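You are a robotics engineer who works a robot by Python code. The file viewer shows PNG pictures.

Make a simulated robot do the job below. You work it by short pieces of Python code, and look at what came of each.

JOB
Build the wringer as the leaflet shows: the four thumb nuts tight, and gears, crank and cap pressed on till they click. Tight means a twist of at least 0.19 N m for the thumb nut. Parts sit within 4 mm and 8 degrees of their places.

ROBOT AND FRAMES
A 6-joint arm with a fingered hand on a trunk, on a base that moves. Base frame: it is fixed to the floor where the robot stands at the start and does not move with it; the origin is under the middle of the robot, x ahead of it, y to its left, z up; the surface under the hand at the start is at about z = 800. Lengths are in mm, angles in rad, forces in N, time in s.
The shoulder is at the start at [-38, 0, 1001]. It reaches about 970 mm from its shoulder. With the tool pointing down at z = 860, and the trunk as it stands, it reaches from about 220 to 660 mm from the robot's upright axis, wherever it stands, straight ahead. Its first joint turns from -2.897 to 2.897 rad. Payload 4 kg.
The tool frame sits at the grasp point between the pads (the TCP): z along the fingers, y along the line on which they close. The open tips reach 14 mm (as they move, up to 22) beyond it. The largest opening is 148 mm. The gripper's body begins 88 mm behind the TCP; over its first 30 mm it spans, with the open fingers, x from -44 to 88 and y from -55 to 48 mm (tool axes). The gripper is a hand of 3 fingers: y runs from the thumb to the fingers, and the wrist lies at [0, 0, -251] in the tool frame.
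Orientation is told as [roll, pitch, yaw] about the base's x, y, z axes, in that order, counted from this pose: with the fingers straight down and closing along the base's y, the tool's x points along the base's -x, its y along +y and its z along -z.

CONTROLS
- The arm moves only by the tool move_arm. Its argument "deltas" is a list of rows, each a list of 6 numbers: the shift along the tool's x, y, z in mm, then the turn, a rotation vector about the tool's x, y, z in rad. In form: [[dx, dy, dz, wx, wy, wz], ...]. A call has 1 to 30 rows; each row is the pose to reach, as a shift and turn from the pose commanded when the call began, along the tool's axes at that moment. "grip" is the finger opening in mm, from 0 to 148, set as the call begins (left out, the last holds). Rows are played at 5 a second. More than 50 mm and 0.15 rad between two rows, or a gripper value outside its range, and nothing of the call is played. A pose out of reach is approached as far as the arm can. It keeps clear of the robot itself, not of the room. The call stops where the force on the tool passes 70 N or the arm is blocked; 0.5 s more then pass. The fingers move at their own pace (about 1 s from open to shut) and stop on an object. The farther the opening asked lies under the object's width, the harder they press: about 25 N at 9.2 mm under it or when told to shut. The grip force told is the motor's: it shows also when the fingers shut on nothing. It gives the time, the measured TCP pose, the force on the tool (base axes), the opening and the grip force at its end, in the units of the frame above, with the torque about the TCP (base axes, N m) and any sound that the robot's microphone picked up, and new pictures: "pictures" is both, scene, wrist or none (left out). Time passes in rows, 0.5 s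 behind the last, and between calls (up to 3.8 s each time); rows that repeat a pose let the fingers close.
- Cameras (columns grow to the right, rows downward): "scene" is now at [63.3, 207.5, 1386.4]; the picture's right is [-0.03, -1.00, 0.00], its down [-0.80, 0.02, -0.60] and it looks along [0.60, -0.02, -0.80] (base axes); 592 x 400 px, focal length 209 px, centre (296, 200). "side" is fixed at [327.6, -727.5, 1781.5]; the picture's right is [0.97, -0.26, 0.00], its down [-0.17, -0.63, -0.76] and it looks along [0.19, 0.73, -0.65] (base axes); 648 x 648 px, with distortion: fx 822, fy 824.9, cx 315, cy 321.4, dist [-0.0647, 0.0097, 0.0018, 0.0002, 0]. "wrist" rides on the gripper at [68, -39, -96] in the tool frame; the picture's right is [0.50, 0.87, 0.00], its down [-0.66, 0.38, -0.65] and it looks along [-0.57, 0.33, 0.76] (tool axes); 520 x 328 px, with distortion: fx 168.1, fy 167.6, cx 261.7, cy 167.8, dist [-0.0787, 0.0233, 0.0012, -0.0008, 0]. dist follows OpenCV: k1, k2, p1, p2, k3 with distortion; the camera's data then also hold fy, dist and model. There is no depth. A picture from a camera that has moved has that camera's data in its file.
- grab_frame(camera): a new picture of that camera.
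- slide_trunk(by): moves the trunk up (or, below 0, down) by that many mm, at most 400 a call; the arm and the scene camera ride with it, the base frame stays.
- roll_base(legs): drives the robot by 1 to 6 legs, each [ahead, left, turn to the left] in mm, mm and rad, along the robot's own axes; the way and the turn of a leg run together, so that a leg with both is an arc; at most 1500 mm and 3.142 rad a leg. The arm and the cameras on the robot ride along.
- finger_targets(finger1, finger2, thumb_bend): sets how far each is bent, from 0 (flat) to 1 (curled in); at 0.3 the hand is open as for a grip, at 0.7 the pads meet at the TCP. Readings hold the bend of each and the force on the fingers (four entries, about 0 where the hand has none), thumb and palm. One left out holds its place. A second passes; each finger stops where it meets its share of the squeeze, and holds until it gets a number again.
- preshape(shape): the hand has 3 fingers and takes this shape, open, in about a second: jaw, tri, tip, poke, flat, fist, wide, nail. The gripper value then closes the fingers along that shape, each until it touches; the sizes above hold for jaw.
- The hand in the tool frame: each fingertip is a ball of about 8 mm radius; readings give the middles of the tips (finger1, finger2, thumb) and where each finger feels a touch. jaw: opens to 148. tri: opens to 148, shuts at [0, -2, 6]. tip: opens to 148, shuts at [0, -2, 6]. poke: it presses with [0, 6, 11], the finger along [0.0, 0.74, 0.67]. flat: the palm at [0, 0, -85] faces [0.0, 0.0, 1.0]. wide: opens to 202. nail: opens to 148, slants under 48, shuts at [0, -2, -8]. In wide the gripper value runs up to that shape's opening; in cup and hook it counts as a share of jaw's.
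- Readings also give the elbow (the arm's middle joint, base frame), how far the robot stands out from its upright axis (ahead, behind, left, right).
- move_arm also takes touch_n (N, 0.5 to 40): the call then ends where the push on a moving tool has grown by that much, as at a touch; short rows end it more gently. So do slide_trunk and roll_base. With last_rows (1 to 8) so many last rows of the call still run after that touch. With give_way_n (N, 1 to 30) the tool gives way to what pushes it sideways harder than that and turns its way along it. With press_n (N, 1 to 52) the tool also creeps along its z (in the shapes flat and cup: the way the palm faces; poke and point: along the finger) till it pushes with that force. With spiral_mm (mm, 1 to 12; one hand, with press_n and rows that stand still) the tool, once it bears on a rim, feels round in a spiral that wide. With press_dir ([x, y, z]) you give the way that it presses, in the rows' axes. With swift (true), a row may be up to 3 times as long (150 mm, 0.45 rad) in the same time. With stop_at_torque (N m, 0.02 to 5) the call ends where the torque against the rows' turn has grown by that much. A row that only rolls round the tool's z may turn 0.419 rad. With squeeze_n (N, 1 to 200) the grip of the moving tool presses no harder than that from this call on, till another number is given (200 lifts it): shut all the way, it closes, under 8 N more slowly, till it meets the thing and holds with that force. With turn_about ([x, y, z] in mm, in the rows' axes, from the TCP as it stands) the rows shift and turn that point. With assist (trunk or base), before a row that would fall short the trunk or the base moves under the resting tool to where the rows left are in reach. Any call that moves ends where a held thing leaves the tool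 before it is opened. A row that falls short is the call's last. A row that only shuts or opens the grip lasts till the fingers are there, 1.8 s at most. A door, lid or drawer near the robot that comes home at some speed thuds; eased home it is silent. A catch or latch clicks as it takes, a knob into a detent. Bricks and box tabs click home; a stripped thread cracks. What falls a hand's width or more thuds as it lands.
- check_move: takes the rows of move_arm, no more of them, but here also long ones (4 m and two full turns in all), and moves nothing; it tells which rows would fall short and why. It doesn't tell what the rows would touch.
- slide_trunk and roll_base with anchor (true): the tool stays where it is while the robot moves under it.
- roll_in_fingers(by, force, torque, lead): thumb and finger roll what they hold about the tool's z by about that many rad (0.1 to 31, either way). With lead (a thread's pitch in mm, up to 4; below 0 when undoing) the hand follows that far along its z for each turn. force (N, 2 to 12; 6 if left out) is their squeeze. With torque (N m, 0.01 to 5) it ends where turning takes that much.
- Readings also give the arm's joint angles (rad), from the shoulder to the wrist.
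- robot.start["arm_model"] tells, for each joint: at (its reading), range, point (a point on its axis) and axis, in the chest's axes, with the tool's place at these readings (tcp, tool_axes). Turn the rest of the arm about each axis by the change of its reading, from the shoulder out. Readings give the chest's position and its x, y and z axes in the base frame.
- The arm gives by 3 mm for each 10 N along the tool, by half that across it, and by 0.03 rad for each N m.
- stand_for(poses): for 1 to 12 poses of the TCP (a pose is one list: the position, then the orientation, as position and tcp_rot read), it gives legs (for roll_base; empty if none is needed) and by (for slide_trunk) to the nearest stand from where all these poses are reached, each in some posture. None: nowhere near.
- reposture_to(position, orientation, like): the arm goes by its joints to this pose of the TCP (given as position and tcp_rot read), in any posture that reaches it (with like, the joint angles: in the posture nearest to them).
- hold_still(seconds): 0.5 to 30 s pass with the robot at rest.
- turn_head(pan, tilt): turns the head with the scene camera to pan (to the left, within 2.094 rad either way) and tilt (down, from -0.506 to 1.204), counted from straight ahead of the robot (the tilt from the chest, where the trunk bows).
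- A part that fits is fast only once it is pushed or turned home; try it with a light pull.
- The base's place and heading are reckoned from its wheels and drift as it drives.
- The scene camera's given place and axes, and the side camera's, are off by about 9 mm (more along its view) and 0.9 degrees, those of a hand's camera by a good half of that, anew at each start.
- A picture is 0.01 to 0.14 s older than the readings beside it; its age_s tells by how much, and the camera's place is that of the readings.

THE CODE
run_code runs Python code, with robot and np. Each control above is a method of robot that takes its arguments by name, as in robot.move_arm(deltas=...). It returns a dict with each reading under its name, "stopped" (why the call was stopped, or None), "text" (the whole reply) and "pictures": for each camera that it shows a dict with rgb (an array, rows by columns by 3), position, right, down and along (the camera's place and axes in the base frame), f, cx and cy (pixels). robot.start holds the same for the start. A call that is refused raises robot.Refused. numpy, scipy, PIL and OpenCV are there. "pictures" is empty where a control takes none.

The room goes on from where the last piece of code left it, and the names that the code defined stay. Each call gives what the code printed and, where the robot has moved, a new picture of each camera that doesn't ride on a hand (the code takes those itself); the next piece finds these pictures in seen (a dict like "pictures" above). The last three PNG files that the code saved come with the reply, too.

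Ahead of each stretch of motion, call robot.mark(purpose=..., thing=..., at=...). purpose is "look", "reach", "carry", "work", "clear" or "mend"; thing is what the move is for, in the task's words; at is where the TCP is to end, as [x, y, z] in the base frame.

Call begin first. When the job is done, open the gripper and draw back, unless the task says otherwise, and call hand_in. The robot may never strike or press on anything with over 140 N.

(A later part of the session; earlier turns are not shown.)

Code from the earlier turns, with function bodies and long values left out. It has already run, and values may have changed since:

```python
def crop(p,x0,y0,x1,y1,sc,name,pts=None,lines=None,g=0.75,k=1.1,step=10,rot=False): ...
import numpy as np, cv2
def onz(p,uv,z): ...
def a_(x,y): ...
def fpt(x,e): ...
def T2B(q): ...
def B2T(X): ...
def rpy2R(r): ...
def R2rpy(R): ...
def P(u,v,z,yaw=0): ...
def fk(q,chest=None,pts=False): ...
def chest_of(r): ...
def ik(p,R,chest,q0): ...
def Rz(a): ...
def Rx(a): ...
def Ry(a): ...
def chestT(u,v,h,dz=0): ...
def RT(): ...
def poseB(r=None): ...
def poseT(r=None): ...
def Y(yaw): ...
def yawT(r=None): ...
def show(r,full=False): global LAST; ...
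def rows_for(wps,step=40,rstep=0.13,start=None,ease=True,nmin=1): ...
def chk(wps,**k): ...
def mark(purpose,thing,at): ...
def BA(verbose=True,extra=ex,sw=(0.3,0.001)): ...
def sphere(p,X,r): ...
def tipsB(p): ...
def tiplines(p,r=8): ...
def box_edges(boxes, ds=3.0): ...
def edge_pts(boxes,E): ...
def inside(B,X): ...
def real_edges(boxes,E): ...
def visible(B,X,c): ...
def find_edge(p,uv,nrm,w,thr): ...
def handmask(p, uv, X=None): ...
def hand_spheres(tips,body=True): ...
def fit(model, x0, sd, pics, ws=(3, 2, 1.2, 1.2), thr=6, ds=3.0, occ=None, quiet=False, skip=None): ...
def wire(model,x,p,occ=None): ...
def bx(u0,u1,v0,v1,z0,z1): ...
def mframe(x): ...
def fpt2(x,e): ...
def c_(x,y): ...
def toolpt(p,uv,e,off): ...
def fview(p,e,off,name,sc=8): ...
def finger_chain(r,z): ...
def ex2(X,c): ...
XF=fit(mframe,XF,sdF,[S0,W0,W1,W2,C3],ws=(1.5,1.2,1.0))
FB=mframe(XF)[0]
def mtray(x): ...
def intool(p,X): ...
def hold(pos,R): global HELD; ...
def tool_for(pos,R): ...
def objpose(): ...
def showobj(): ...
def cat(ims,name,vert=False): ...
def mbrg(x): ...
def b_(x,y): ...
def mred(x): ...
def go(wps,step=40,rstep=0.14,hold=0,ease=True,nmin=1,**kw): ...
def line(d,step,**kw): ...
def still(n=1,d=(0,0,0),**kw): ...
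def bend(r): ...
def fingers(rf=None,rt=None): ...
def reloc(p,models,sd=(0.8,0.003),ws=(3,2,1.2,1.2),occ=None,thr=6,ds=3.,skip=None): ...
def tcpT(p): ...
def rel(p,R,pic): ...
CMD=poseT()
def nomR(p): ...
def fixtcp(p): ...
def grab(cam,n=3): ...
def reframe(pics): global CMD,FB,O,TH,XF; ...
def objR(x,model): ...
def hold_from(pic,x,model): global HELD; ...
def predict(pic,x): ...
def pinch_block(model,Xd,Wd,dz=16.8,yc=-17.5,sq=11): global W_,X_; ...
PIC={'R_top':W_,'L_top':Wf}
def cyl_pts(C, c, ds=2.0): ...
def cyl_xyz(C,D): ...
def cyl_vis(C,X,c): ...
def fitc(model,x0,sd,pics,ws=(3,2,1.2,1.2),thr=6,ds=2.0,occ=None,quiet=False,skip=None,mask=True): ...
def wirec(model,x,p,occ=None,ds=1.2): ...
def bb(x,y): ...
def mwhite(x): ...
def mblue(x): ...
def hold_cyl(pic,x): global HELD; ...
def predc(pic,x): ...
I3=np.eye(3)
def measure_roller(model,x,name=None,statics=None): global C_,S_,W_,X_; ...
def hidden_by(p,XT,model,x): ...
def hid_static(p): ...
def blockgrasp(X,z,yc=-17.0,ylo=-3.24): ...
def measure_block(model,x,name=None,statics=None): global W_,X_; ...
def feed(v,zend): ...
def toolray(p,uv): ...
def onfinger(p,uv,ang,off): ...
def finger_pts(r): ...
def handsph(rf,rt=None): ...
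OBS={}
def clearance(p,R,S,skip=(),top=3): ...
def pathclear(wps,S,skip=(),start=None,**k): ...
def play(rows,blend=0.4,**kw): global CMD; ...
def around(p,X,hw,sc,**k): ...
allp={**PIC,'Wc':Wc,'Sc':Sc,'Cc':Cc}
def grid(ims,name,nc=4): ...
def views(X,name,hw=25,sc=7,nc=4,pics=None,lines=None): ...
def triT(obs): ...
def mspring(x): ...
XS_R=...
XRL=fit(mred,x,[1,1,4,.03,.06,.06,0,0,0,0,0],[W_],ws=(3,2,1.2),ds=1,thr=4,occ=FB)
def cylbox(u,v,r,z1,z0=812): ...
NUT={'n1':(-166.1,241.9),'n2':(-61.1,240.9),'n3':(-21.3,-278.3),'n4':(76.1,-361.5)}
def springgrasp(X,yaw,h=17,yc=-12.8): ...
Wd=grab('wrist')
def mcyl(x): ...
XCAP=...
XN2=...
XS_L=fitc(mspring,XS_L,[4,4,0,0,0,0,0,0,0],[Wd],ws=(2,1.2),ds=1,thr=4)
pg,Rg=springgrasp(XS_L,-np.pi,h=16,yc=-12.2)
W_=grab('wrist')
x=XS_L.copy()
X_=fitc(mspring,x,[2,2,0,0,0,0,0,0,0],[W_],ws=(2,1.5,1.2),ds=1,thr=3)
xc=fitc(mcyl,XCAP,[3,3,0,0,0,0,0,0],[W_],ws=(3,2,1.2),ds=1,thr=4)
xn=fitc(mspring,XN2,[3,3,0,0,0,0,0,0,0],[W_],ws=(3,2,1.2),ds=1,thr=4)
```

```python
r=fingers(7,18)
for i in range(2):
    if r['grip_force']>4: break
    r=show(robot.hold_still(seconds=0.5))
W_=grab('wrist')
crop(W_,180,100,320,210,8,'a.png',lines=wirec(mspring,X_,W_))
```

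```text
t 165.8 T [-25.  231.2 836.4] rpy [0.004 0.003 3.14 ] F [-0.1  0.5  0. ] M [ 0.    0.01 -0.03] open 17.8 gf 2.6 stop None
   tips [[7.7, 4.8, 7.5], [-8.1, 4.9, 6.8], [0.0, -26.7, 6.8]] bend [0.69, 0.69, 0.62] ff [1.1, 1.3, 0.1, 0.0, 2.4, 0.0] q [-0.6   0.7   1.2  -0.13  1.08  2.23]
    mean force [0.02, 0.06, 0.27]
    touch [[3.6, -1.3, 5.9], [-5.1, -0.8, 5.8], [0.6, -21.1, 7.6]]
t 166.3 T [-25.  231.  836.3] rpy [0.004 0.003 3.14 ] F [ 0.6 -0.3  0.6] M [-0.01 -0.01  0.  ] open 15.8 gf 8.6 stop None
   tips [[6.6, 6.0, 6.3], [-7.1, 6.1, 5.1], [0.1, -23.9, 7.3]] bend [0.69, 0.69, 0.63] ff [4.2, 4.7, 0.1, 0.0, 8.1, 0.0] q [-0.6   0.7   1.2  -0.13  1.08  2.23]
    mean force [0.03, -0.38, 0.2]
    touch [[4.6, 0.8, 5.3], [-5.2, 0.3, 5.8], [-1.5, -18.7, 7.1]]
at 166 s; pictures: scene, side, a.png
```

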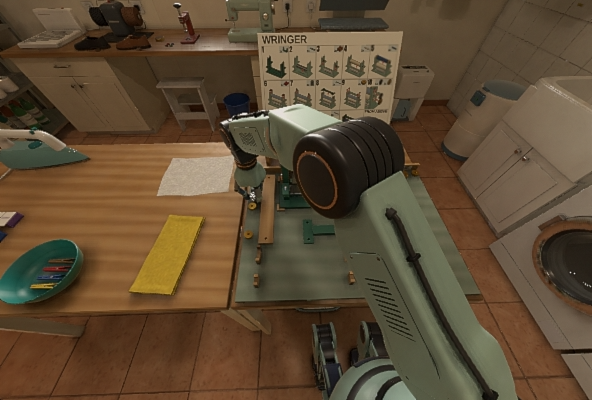

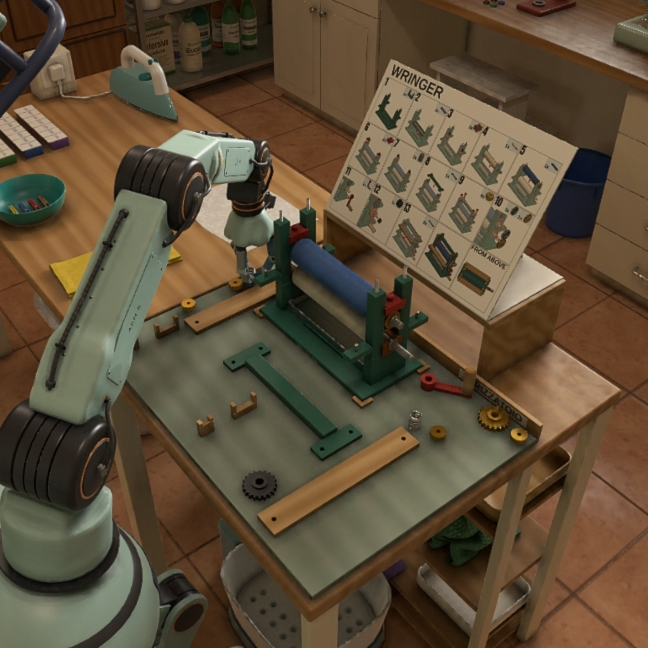

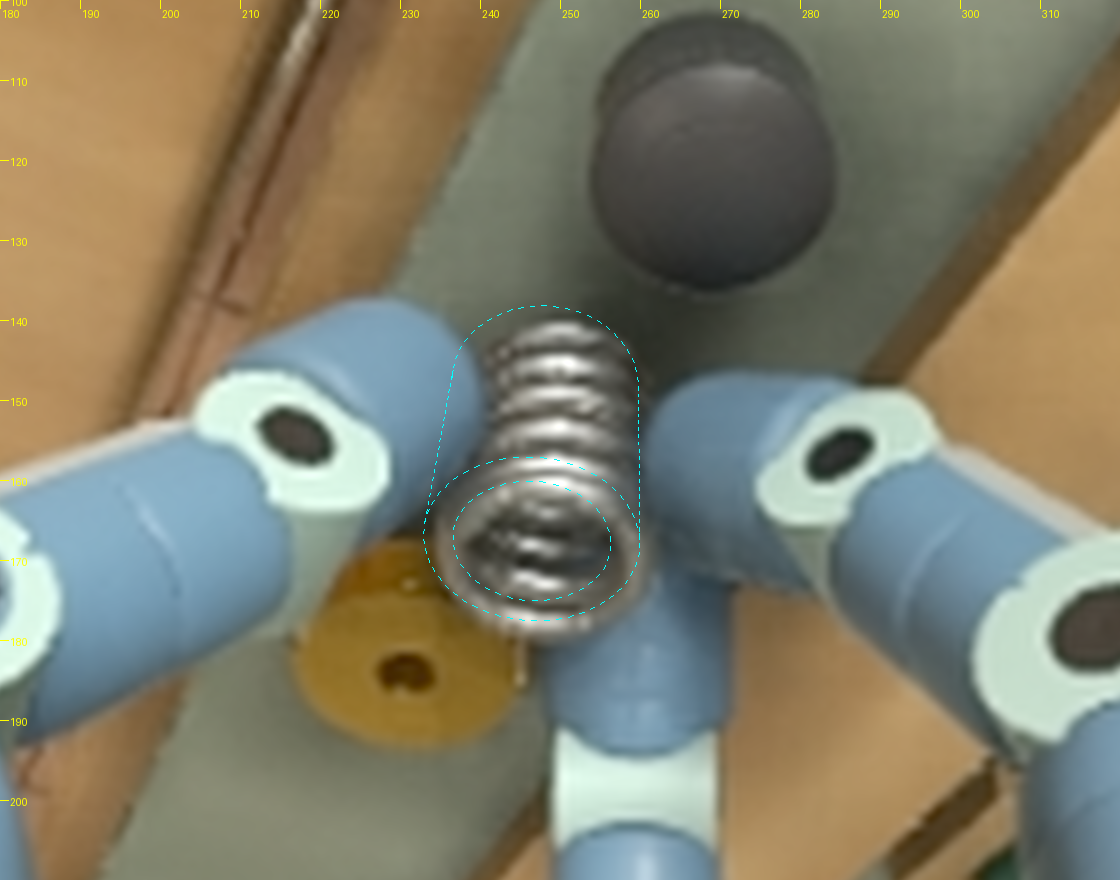

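```python
p,Rt=tcpT(W_); HELD=(np.array([-0.5,-9.3,23.3]),Rt.T@I3)
pt,Rt=tool_for([0,125,1018],I3)
p0,R_0=CMD
wps=[(p0+[0,0,40],R_0),(np.array([-18,215,1000.]),Rt),(np.array([-8,180,1075.]),Rt),(np.array([0,pt[1]+8,1076.]),Rt),(pt,Rt)]
S=np.vstack([handsph(8,24),[[0,-9.3,14,10]],[[0,-9.3,6,10]]])
print(pathclear(wps,S,skip=('mat','boardL','cap','n2'),step=36))
mark('carry','spring',tool_for([0,125,981],I3)[0])
r=go(wps,step=36)
W_=grab('wrist'); reloc(W_,[mframe(XF)],ws=(4,3,2,1.2),skip=hid_static(W_))
XRL=fit(mred,XRL,[1,1,3,.03,.06,.06,0,0,0,0,0],[W_],ws=(3,2,1.2),ds=1,thr=4,occ=FB)
X_=predict(W_,X_); print(X_[:6].round(2))
def mpeg(XR,r=5,h=8):
    B,R,t=mred(XR); return lambda x:([(r,XR[8],XR[8]+h)],R,t)
crop(W_,190,80,320,210,8,'a.png',lines=wirec(mspring,X_,W_)+wire(mred,XRL,W_,FB)+wirec(mpeg(XRL),[0],W_))
crop(W_,190,80,320,210,8,'b.png')
```

```text
(11, [(10.3, 'stud11', [0.0, 116.0, 1041.0]), (16.9, 'stud11', [0.0, 117.0, 1058.0]), (28.2, 'stud-11', [-0.0, 125.0, 1076.0])], (10.3, 'stud11', [0.0, 116.0, 1041.0]))
t 169.0 T [   0.6  115.5 1039.9] rpy [0.004 0.003 3.14 ] F [-0.5  0.3 -0.3] M [ 0.01  0.03 -0.01] open 15.3 gf 9.6 stop None
   tips [[7.4, 5.5, 6.2], [-8.2, 4.1, 6.5], [0.1, -23.9, 7.3]] bend [0.69, 0.69, 0.62] ff [4.7, 5.1, 0.0, 0.0, 8.9, 0.0] q [-0.44  0.46  1.   -0.09  1.5   2.01]
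    touch [[4.9, 0.2, 6.2], [-6.3, -0.2, 5.9], [-0.9, -19.3, 7.1]]
    joints allow a turn about the tool's z of [0.873, -4.887]
reloc n 949 rms 0.4 dTCP [-0.95 -1.15 -1.05] drot [ 0.0014 -0.0034 -0.0033]
fit [ -0.01  123.764 966.687   0.005  -0.095  -0.019  15.942  14.156  15.827  20.786  11.008] 
  sd [0.579 0.146 0.851 0.004 0.009 0.021 0.    0.    0.    0.    0.   ] n [186] rms 0.24
[  -0.43  123.55 1016.85   -0.      0.     -0.  ]
at 169 s; pictures: scene, side, a.png, b.png
```

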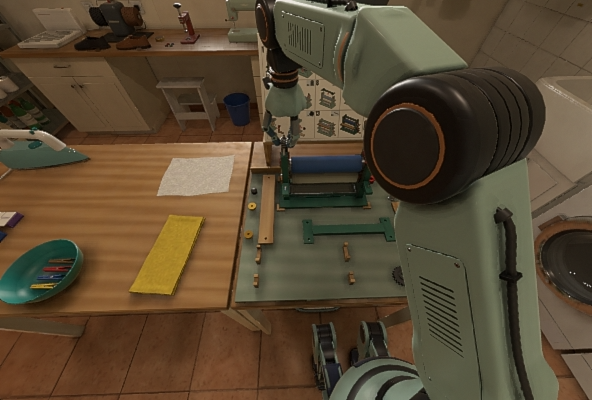

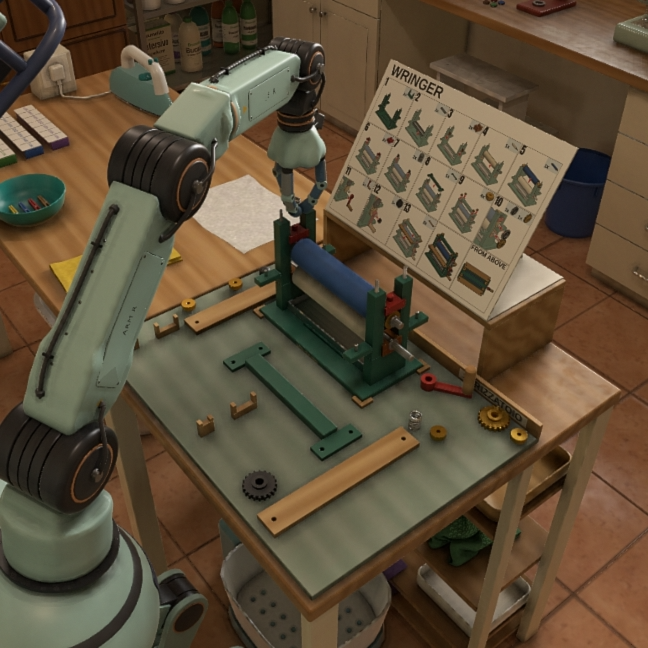

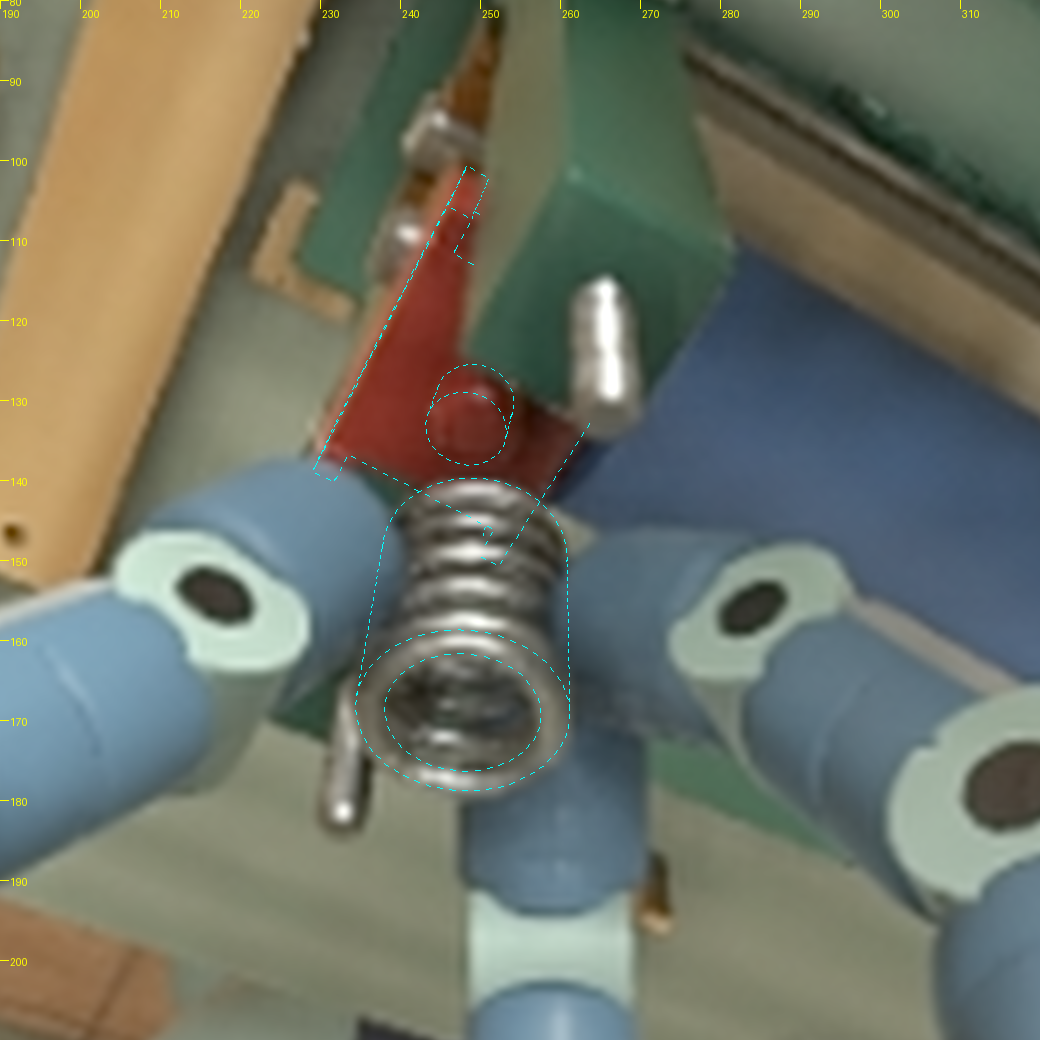

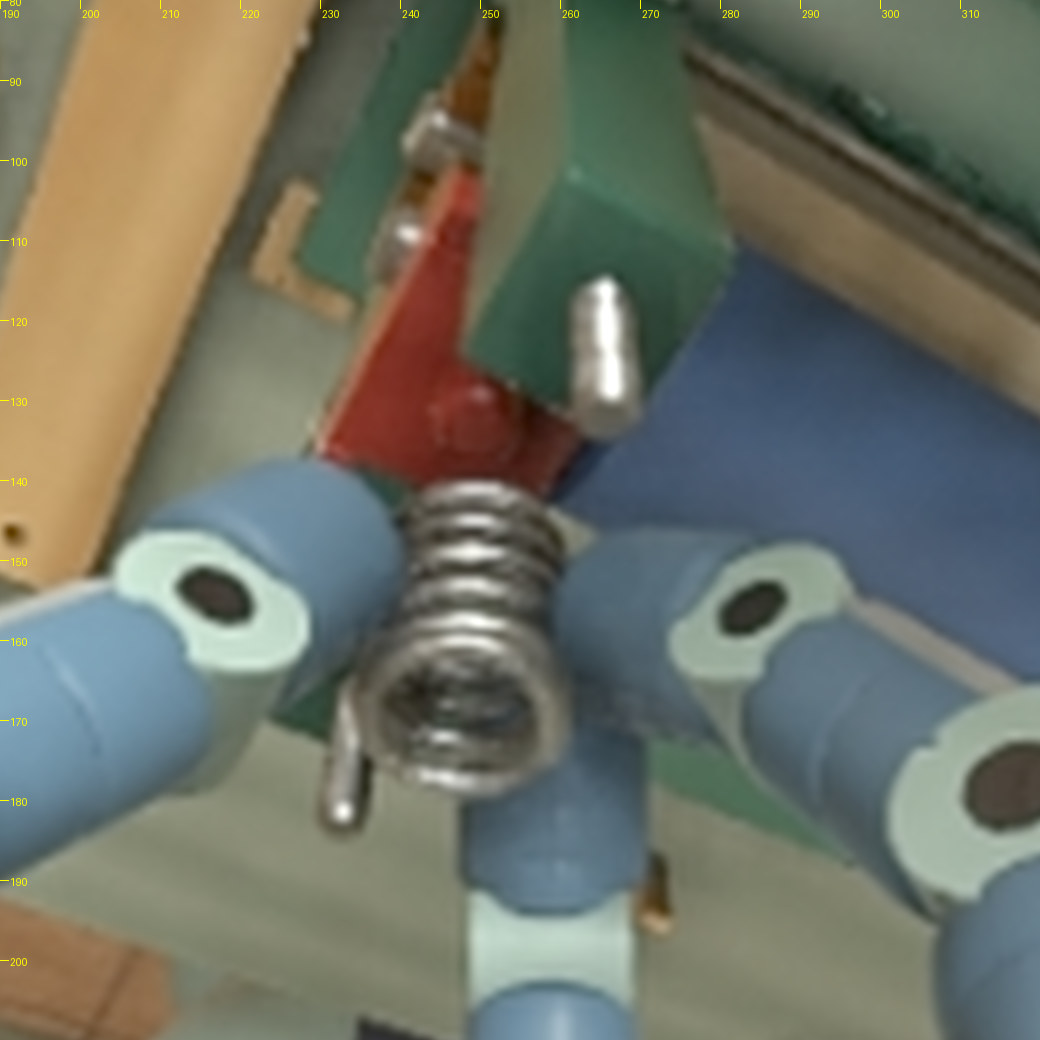

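```python
for z in(987,989,991): print(B2T(onz(W_,(249.1,132.7),z)).round(2))
PIC['L_spring_top']=W_
Sc=grab('side'); 
crop(Sc,270,200,330,270,14,'a.png',lines=wire(mred,XRL,Sc,FB)+wirec(mpeg(XRL),[0],Sc))
x=XRL.copy(); x[:6]=[0,125,964.5,0,0,0]
XRL=fit(mred,x,[1,1,3,.03,.06,.06,0,0,0,0,0],[W_,PIC['L_low2'],Sc,PIC['springL_hover']],ws=(2,1.5,1.2),ds=1,thr=4,occ=FB)
crop(Sc,270,200,330,270,14,'b.png',lines=wire(mred,XRL,Sc,FB)+wirec(mpeg(XRL),[0],Sc))
```

```text
[ -0.85 125.1  987.  ]
[  0.17 125.51 989.  ]
[  1.18 125.93 991.  ]
fit [ -0.551 124.433 965.359  -0.004  -0.048   0.002  15.942  14.156  15.827  20.786  11.008] 
  sd [0.106 0.065 0.074 0.003 0.005 0.005 0.    0.    0.    0.    0.   ] n [177, 187, 188, 36] rms 0.32
at 169 s; pictures: a.png, b.png
```

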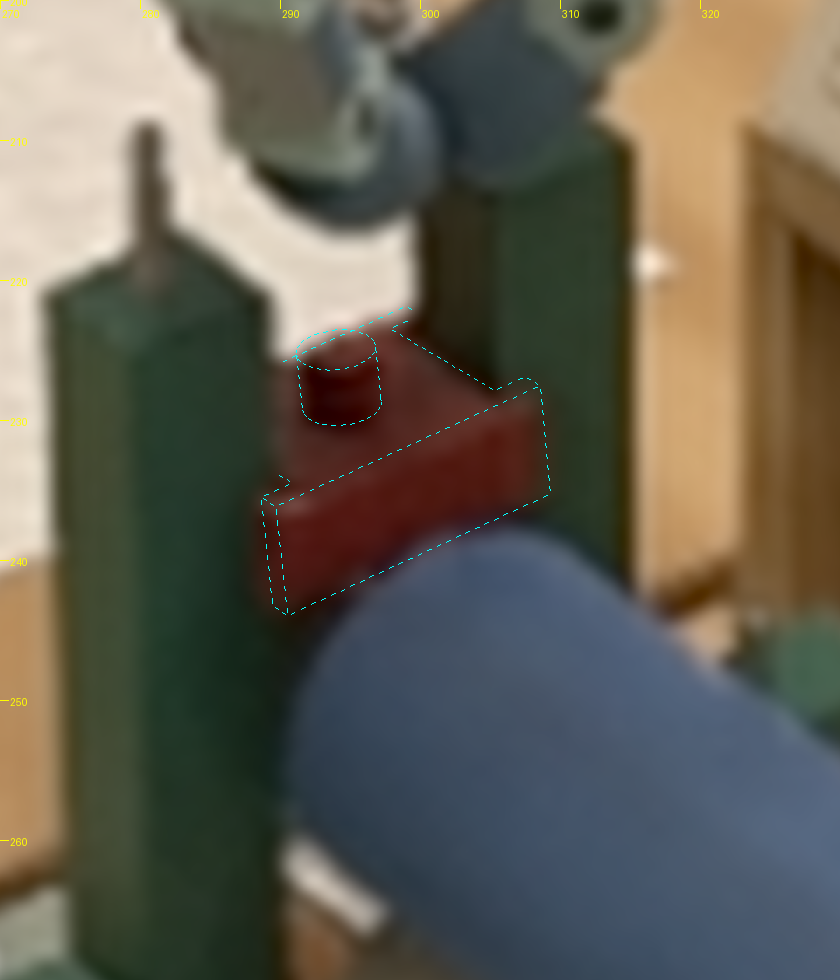

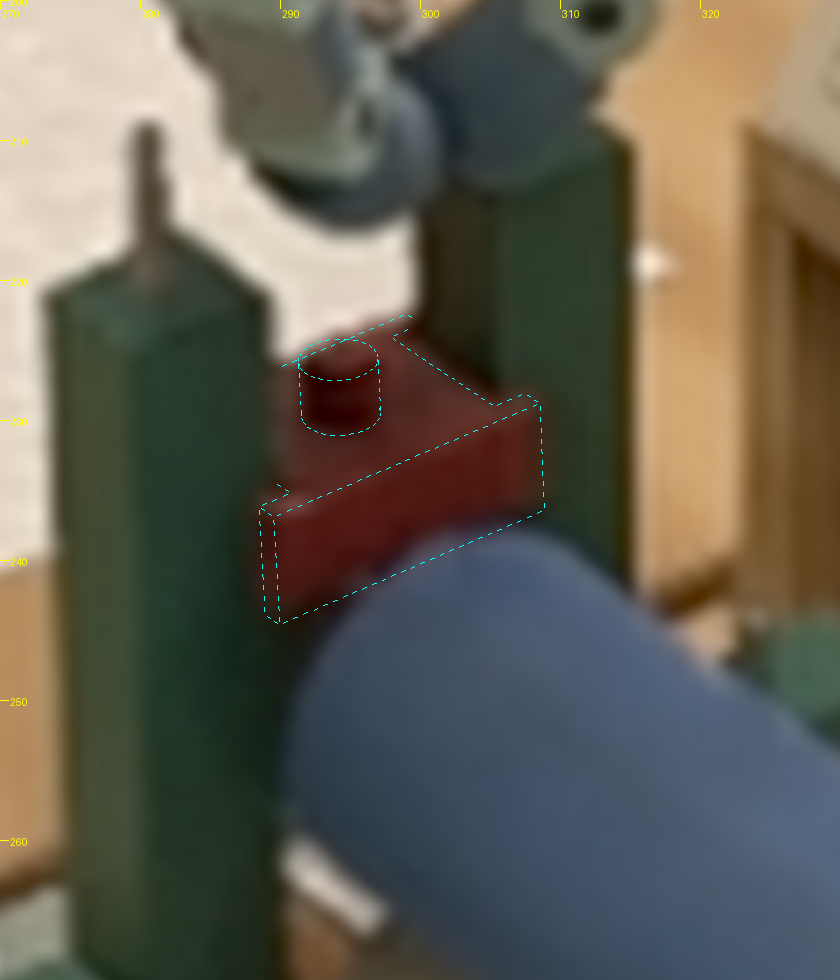

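```python
r=go([rel(*tool_for([-0.2,125.3,1008],I3),W_),rel(*tool_for([-0.2,125.3,993],I3),W_)],step=4.5,ease=False,touch_n=3)
W_=grab('wrist'); reloc(W_,[mframe(XF)],ws=(4,3,2,1.2),skip=hid_static(W_))
X_=predict(W_,X_); print(X_[:6].round(2))
crop(W_,190,80,320,210,8,'a.png',lines=wirec(mspring,X_,W_)+wire(mred,XRL,W_,FB)+wirec(mpeg(XRL),[0],W_))
```

```text
t 170.6 T [   0.7  116.4 1016.4] rpy [ 0.004  0.001 -3.133] F [ 0.6 -0.6 -0.8] M [0.02 0.01 0.01] open 15.3 gf 8.6 stop None
   tips [[7.4, 5.5, 6.2], [-8.2, 4.1, 6.5], [0.1, -23.9, 7.3]] bend [0.69, 0.69, 0.62] ff [4.6, 5.1, 0.0, 0.0, 9.0, 0.0] q [-0.43  0.46  1.06 -0.09  1.44  2.01]
    touch [[5.5, -0.6, 5.6], [-5.7, -0.4, 6.6], [-1.1, -19.4, 7.5]]
    joints allow a turn about the tool's z of [0.873, -4.887]
reloc n 961 rms 0.41 dTCP [-1.97 -0.29  0.04] drot [ 0.0014 -0.0013 -0.0025]
[  0.24 125.48 993.63   0.01   0.    -0.  ]
at 171 s; pictures: scene, side, a.png
```

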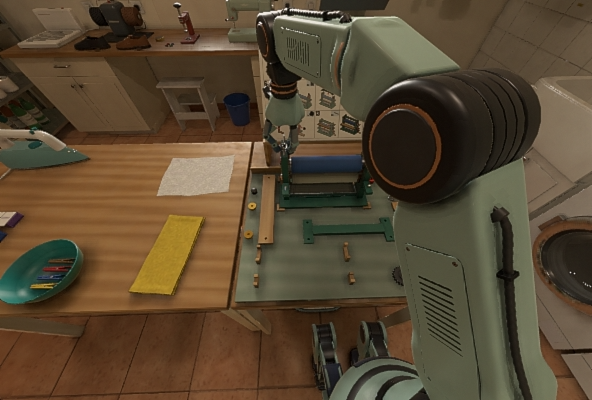

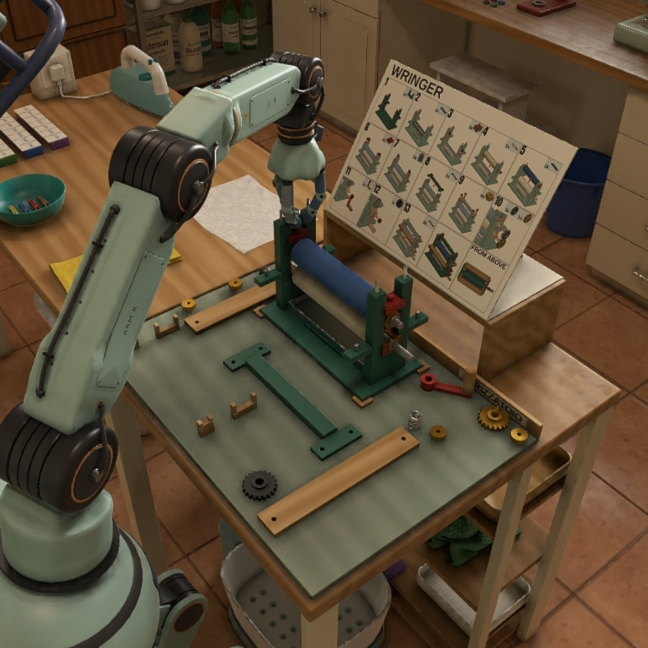

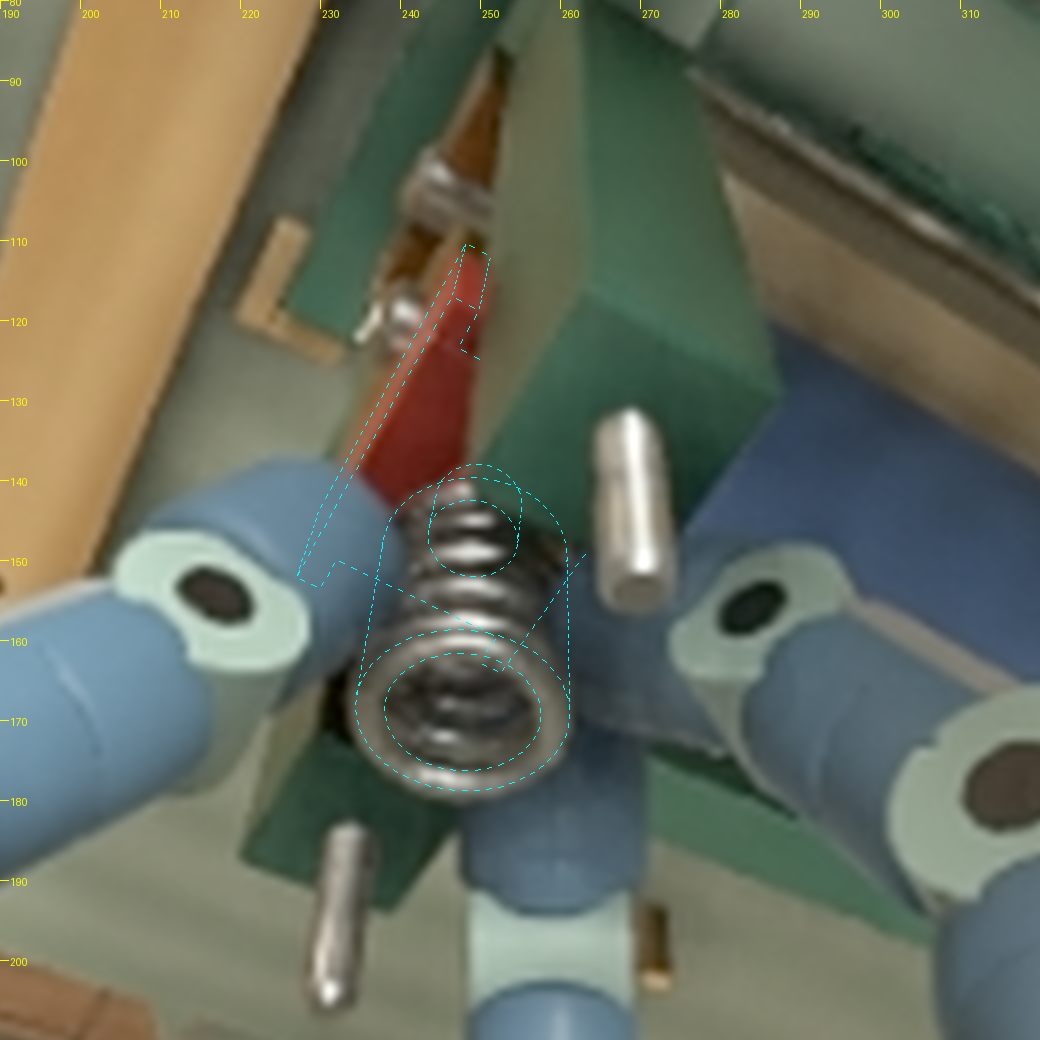

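```python
r=go([rel(*tool_for([-0.2,125.3,978.0],I3),W_)],step=1.6,ease=False,touch_n=3)
W_=grab('wrist'); reloc(W_,[mframe(XF)],ws=(4,3,2,1.2),skip=hid_static(W_))
X_=predict(W_,X_); print(X_[:6].round(2))
XRL2=fit(mred,XRL,[.5,.5,2,.01,.03,.02,0,0,0,0,0],[W_],ws=(2,1.5,1.2),ds=1,thr=4,occ=FB)
crop(W_,190,80,320,210,8,'a.png',lines=wirec(mspring,X_,W_)+wire(mred,XRL,W_,FB))
```

```text
t 173.2 T [   0.5  116.7 1006.5] rpy [0.007 0.002 3.141] F [ 0.3 -0.5  1.1] M [ 0.03 -0.   -0.01] open 15.8 gf 9.8 stop stopped in row 10: the force on the tool changed by as much as was asked; the commanded pose now lies on the row's line, as far along as the tool got
   tips [[7.4, 5.5, 6.2], [-7.7, 6.1, 6.7], [0.1, -23.9, 7.3]] bend [0.69, 0.69, 0.63] ff [4.2, 5.7, 0.0, 0.0, 8.8, 0.1] q [-0.43  0.46  1.1  -0.09  1.4   2.02]
    touch [[5.2, -0.4, 5.9], [-5.4, -0.3, 5.8], [-1.2, -18.9, 7.1]]
    joints allow a turn about the tool's z of [0.873, -4.887]
    stopped in row 10 the force on the tool changed by as much as was asked; the commanded pose now lies on the row's line, as far along as the tool got
reloc n 965 rms 0.41 dTCP [-1.31 -1.97 -0.47] drot [ 0.005  -0.004  -0.0005]
[ -1.03 124.73 982.63  -0.     0.    -0.  ]
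fit [ -1.006 124.64  964.251   0.     -0.001  -0.012  15.942  14.156  15.827  20.786  11.008] 
  sd [0.583 0.182 0.983 0.007 0.009 0.018 0.    0.    0.    0.    0.   ] n [88] rms 0.25
at 173 s; pictures: scene, side, a.png
```

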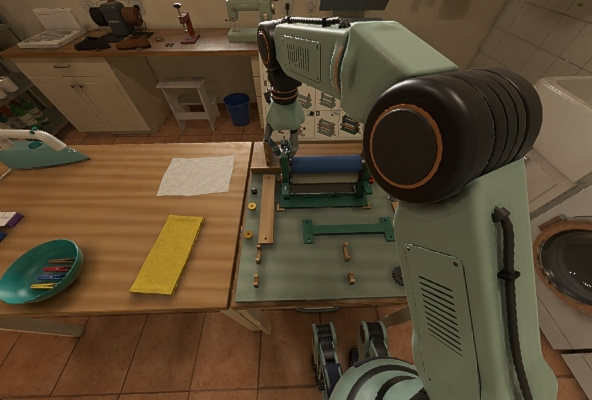

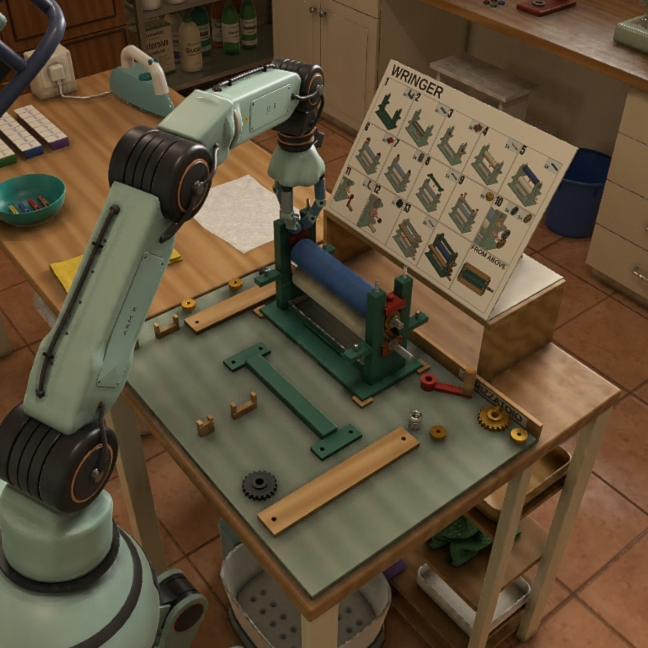

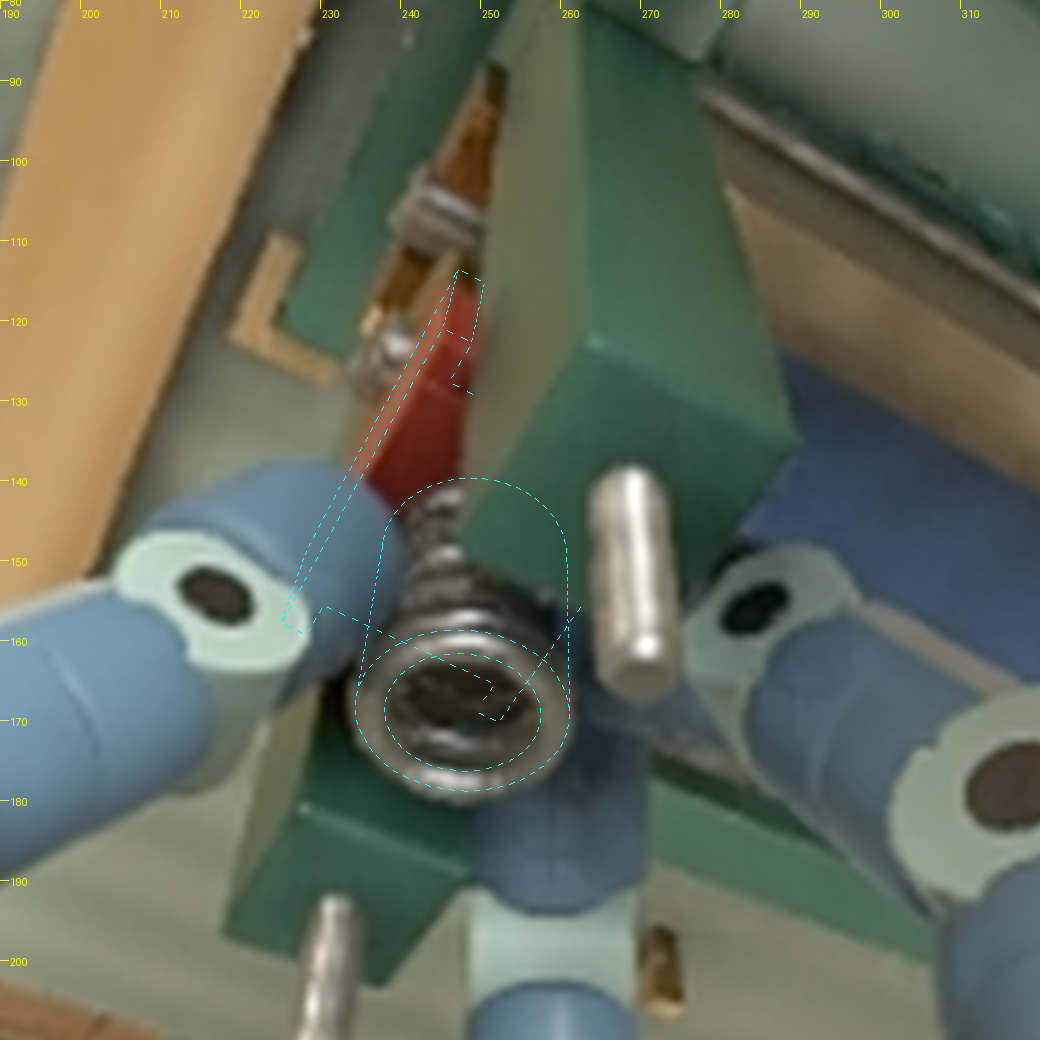

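```python
mark('clear','spring',CMD[0]+[0,0,70])
r=fingers(17,41)
W_=grab('wrist'); crop(W_,190,80,320,210,6,'b.png')
OBS['shaftL']=np.array(bx(-6,6,-184,-135,891,904)); OBS['shaftU']=np.array(bx(-6,6,-156,-135,941,954))
OBS['crank']=np.array(bx(27,90,-262,-176,812,828)); OBS['handle']=np.array(bx(64,88,-262,-238,812,875))
XS_R[6:]=[10,26,7.3]
pg,Rg=springgrasp(XS_R,-0.45,h=16,yc=-12.2); print(pg,clearance(pg,Rg,handsph(17,41),top=5))
p0,R_0=CMD
wps=[(p0+[0,-3,35],R_0),(np.array([-15,80,1070.]),Y(-2.95)),(np.array([-40,-60,1085.]),Y(-1.9)),(np.array([-45,-190,1070.]),Y(-0.95)),(pg+[-3,-3,150],Y(-0.5)),(pg+[0,0,45],Rg)]
print(pathclear(wps,handsph(17,41),step=42,rstep=0.145)); chk(wps,step=42,rstep=0.145)
```

```text
t 174.4 T [   0.5  116.7 1006.2] rpy [0.007 0.002 3.141] F [ 0.1 -0.3  0.7] M [-0.02 -0.01 -0.03] open 39.5 gf 0.2 stop None
   tips [[14.1, 9.5, 5.5], [-14.2, 9.8, 5.8], [0.1, -43.3, 6.0]] bend [0.65, 0.65, 0.51] ff [0.2, 0.2, 0.0, 0.0, 0.0, 0.0] q [-0.43  0.46  1.1  -0.09  1.4   2.02]
    mean force [0.13, -0.27, 0.36]
[ -31.23553017 -229.09906365  834.        ] [(2.6, 'boardR', [0.0, -41.0, 6.0]), (7.2, 'n3', [0.0, -41.0, 6.0]), (7.5, 'mat', [15.0, 8.0, 6.0]), (18.4, 'shaftL', [0.0, 38.0, -97.0]), (19.4, 'crank', [-29.0, 17.0, -8.0])]
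(23, [(6.8, 'frame11', [0.0, 115.0, 1030.0]), (19.3, 'stud-11', [-6.0, 100.0, 1060.0]), (24.4, 'stud-11', [-17.0, 73.0, 1071.0])], (32.1, 'shaftL', [-31.0, -229.0, 879.0]))
23 every row is in reach
fingertips at the last pose, as now bent (base frame): [[694.0, 126.0, 873.0], [722.0, 124.0, 873.0], [705.0, 72.0, 873.0]]
at 174 s; pictures: scene, side, b.png
```

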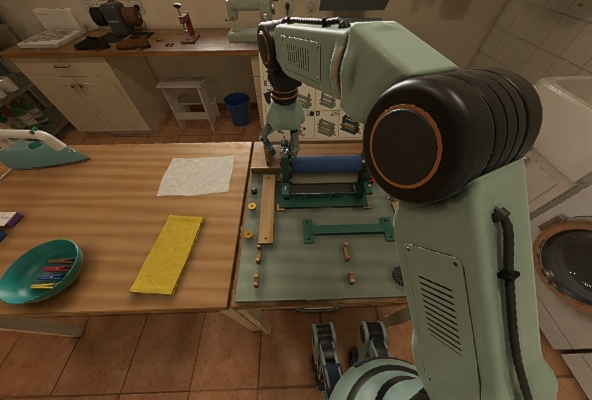

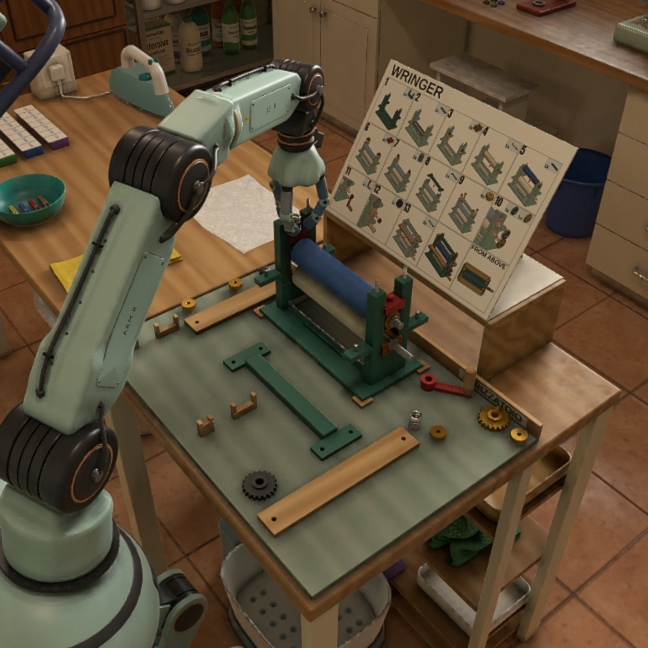

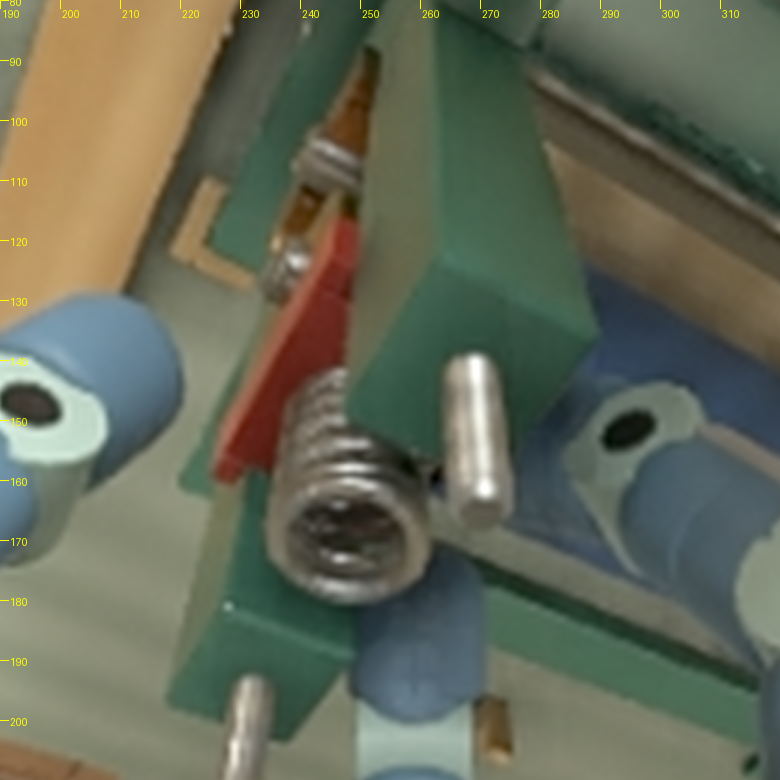

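```python
pg,Rg=springgrasp(XS_R,-0.38,h=16,yc=-12.2)
wps[-1]=(pg+[0,0,45],Rg)
mark('reach','spring',pg)
r=go(wps,step=42,rstep=0.145)
Wd=grab('wrist'); PIC['springR_hover']=Wd
XS_R=fitc(mspring,XS_R,[4,4,0,0,0,0,0,0,0],[Wd],ws=(4,3,2,1.2),ds=1,thr=3); print(intool(Wd,XS_R[:3]))
XN3=fitc(mspring,[*NUT['n3'],812,0,0,0,13,10.8,3],[4,4,0,0,0,0,0,0,0],[Wd],ws=(4,3,2,1.2),ds=1,thr=4)
crop(Wd,190,80,320,190,9,'a.png',lines=wirec(mspring,XS_R,Wd)+wirec(mspring,XN3,Wd))
crop(Wd,0,0,520,328,2.5,'b.png',step=20)
```

```text
t 179.4 T [ -33.6 -227.9  877.3] rpy [-0.001  0.001 -0.379] F [-0.8  0.4  0.3] M [ 0.01 -0.   -0.05] open 37.9 gf 0.0 stop None
   tips [[14.8, 9.2, 5.6], [-15.1, 9.2, 6.9], [0.9, -42.4, 6.4]] bend [0.65, 0.65, 0.52] ff [0.1, 0.1, 0.0, 0.1, 0.1, 0.0] q [ 0.24  0.37  1.63  0.05  0.96 -1.45]
    joints allow a turn about the tool's z of [4.363, -1.571]
fit [ -35.387 -239.983  812.       0.       0.       0.      10.      26.       7.3  ] 
  sd [0.121 0.09  0.    0.    0.    0.    0.    0.    0.   ] n [188] rms 0.33
[ -4.47066241 -11.9132915   66.02707932]
fit [ -20.037 -278.145  812.       0.       0.       0.      13.      10.8      3.   ] 
  sd [0.578 3.121 0.    0.    0.    0.    0.    0.    0.   ] n [4] rms 0.05
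at 179 s; pictures: scene, side, a.png, b.png
```

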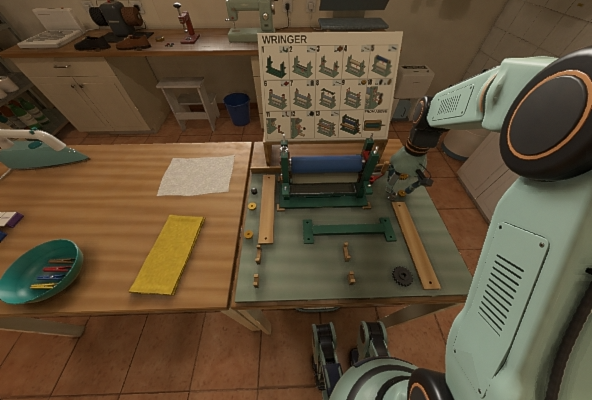

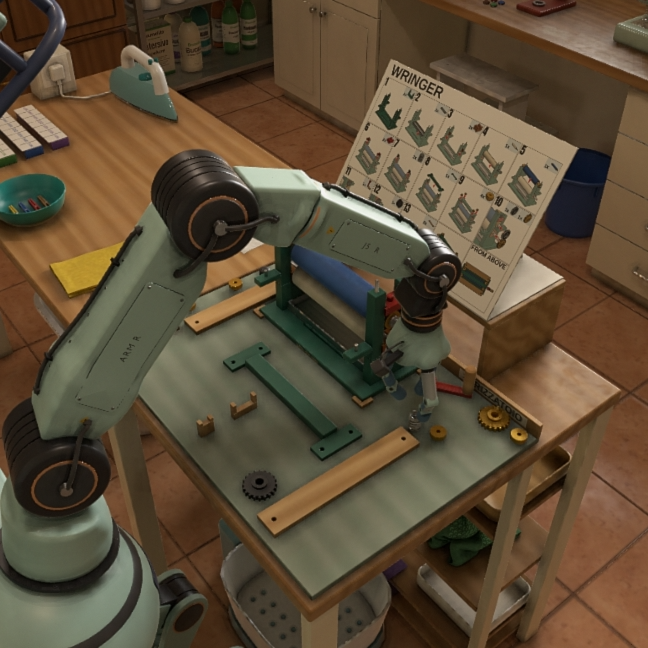

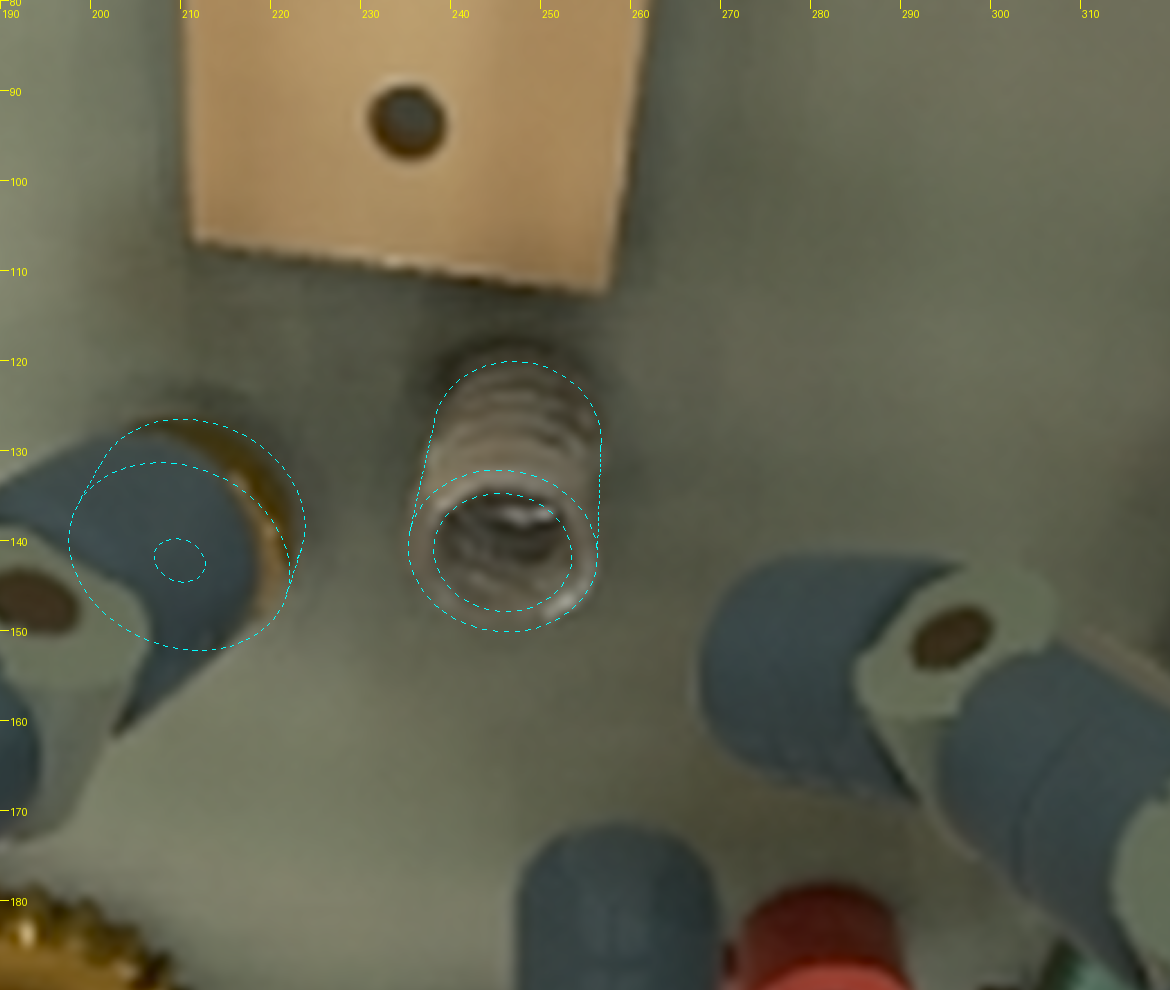

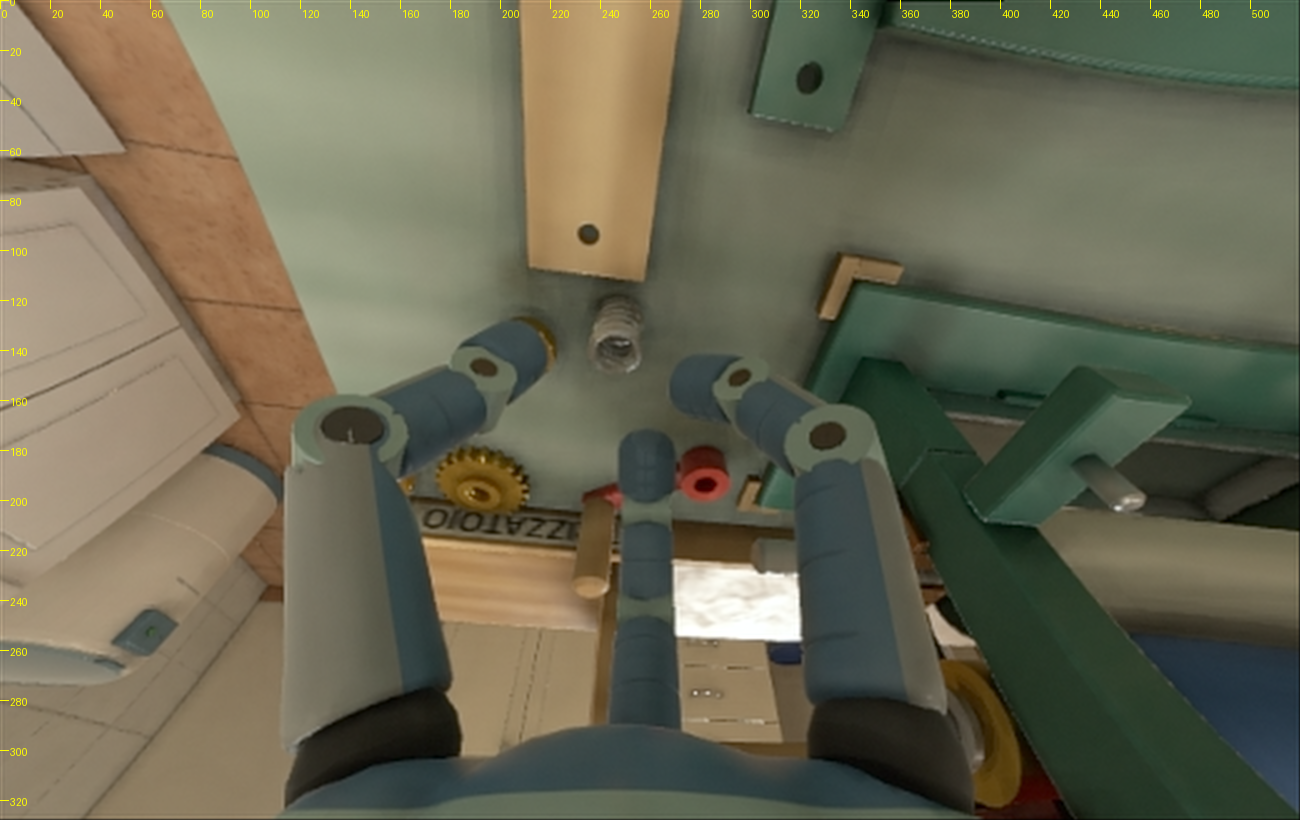

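```python
pg,Rg=springgrasp(XS_R+np.r_[-0.5,np.zeros(8)],-0.38,h=16,yc=-12.2)
r=go([rel(pg+[0,0,24],Rg,Wd),rel(pg,Rg,Wd)],step=6,ease=False,touch_n=2.5,squeeze_n=9)
W_=grab('wrist'); PIC['springR_low']=W_
X_=fitc(mspring,XS_R,[2,2,0,0,0,0,0,0,0],[W_],ws=(3,2,1.5,1.2),ds=1,thr=3); print(intool(W_,X_[:3]),intool(W_,X_[:3]+[0,0,16]))
crop(W_,180,100,320,210,8,'a.png',lines=wirec(mspring,X_,W_))
```

```text
t 181.6 T [ -30.7 -230.4  834.7] rpy [-0.001  0.001 -0.381] F [-0.1  0.4 -0.8] M [-0.01 -0.01  0.01] open 37.9 gf 0.2 stop None
   tips [[14.8, 9.2, 5.6], [-15.1, 9.2, 6.9], [0.9, -42.4, 6.4]] bend [0.65, 0.65, 0.52] ff [0.0, 0.1, 0.1, 0.1, 0.0, 0.0] q [ 0.24  0.44  1.65  0.06  0.87 -1.45]
    joints allow a turn about the tool's z of [4.363, -1.571]
fit [ -35.476 -241.001  812.       0.       0.       0.      10.      26.       7.3  ] 
  sd [0.08  0.061 0.    0.    0.    0.    0.    0.    0.   ] n [184] rms 0.29
[  1.0208896  -12.41282503  22.13294497] [  1.00163774 -12.43433355   6.13297101]
at 182 s; pictures: scene, side, a.png
```

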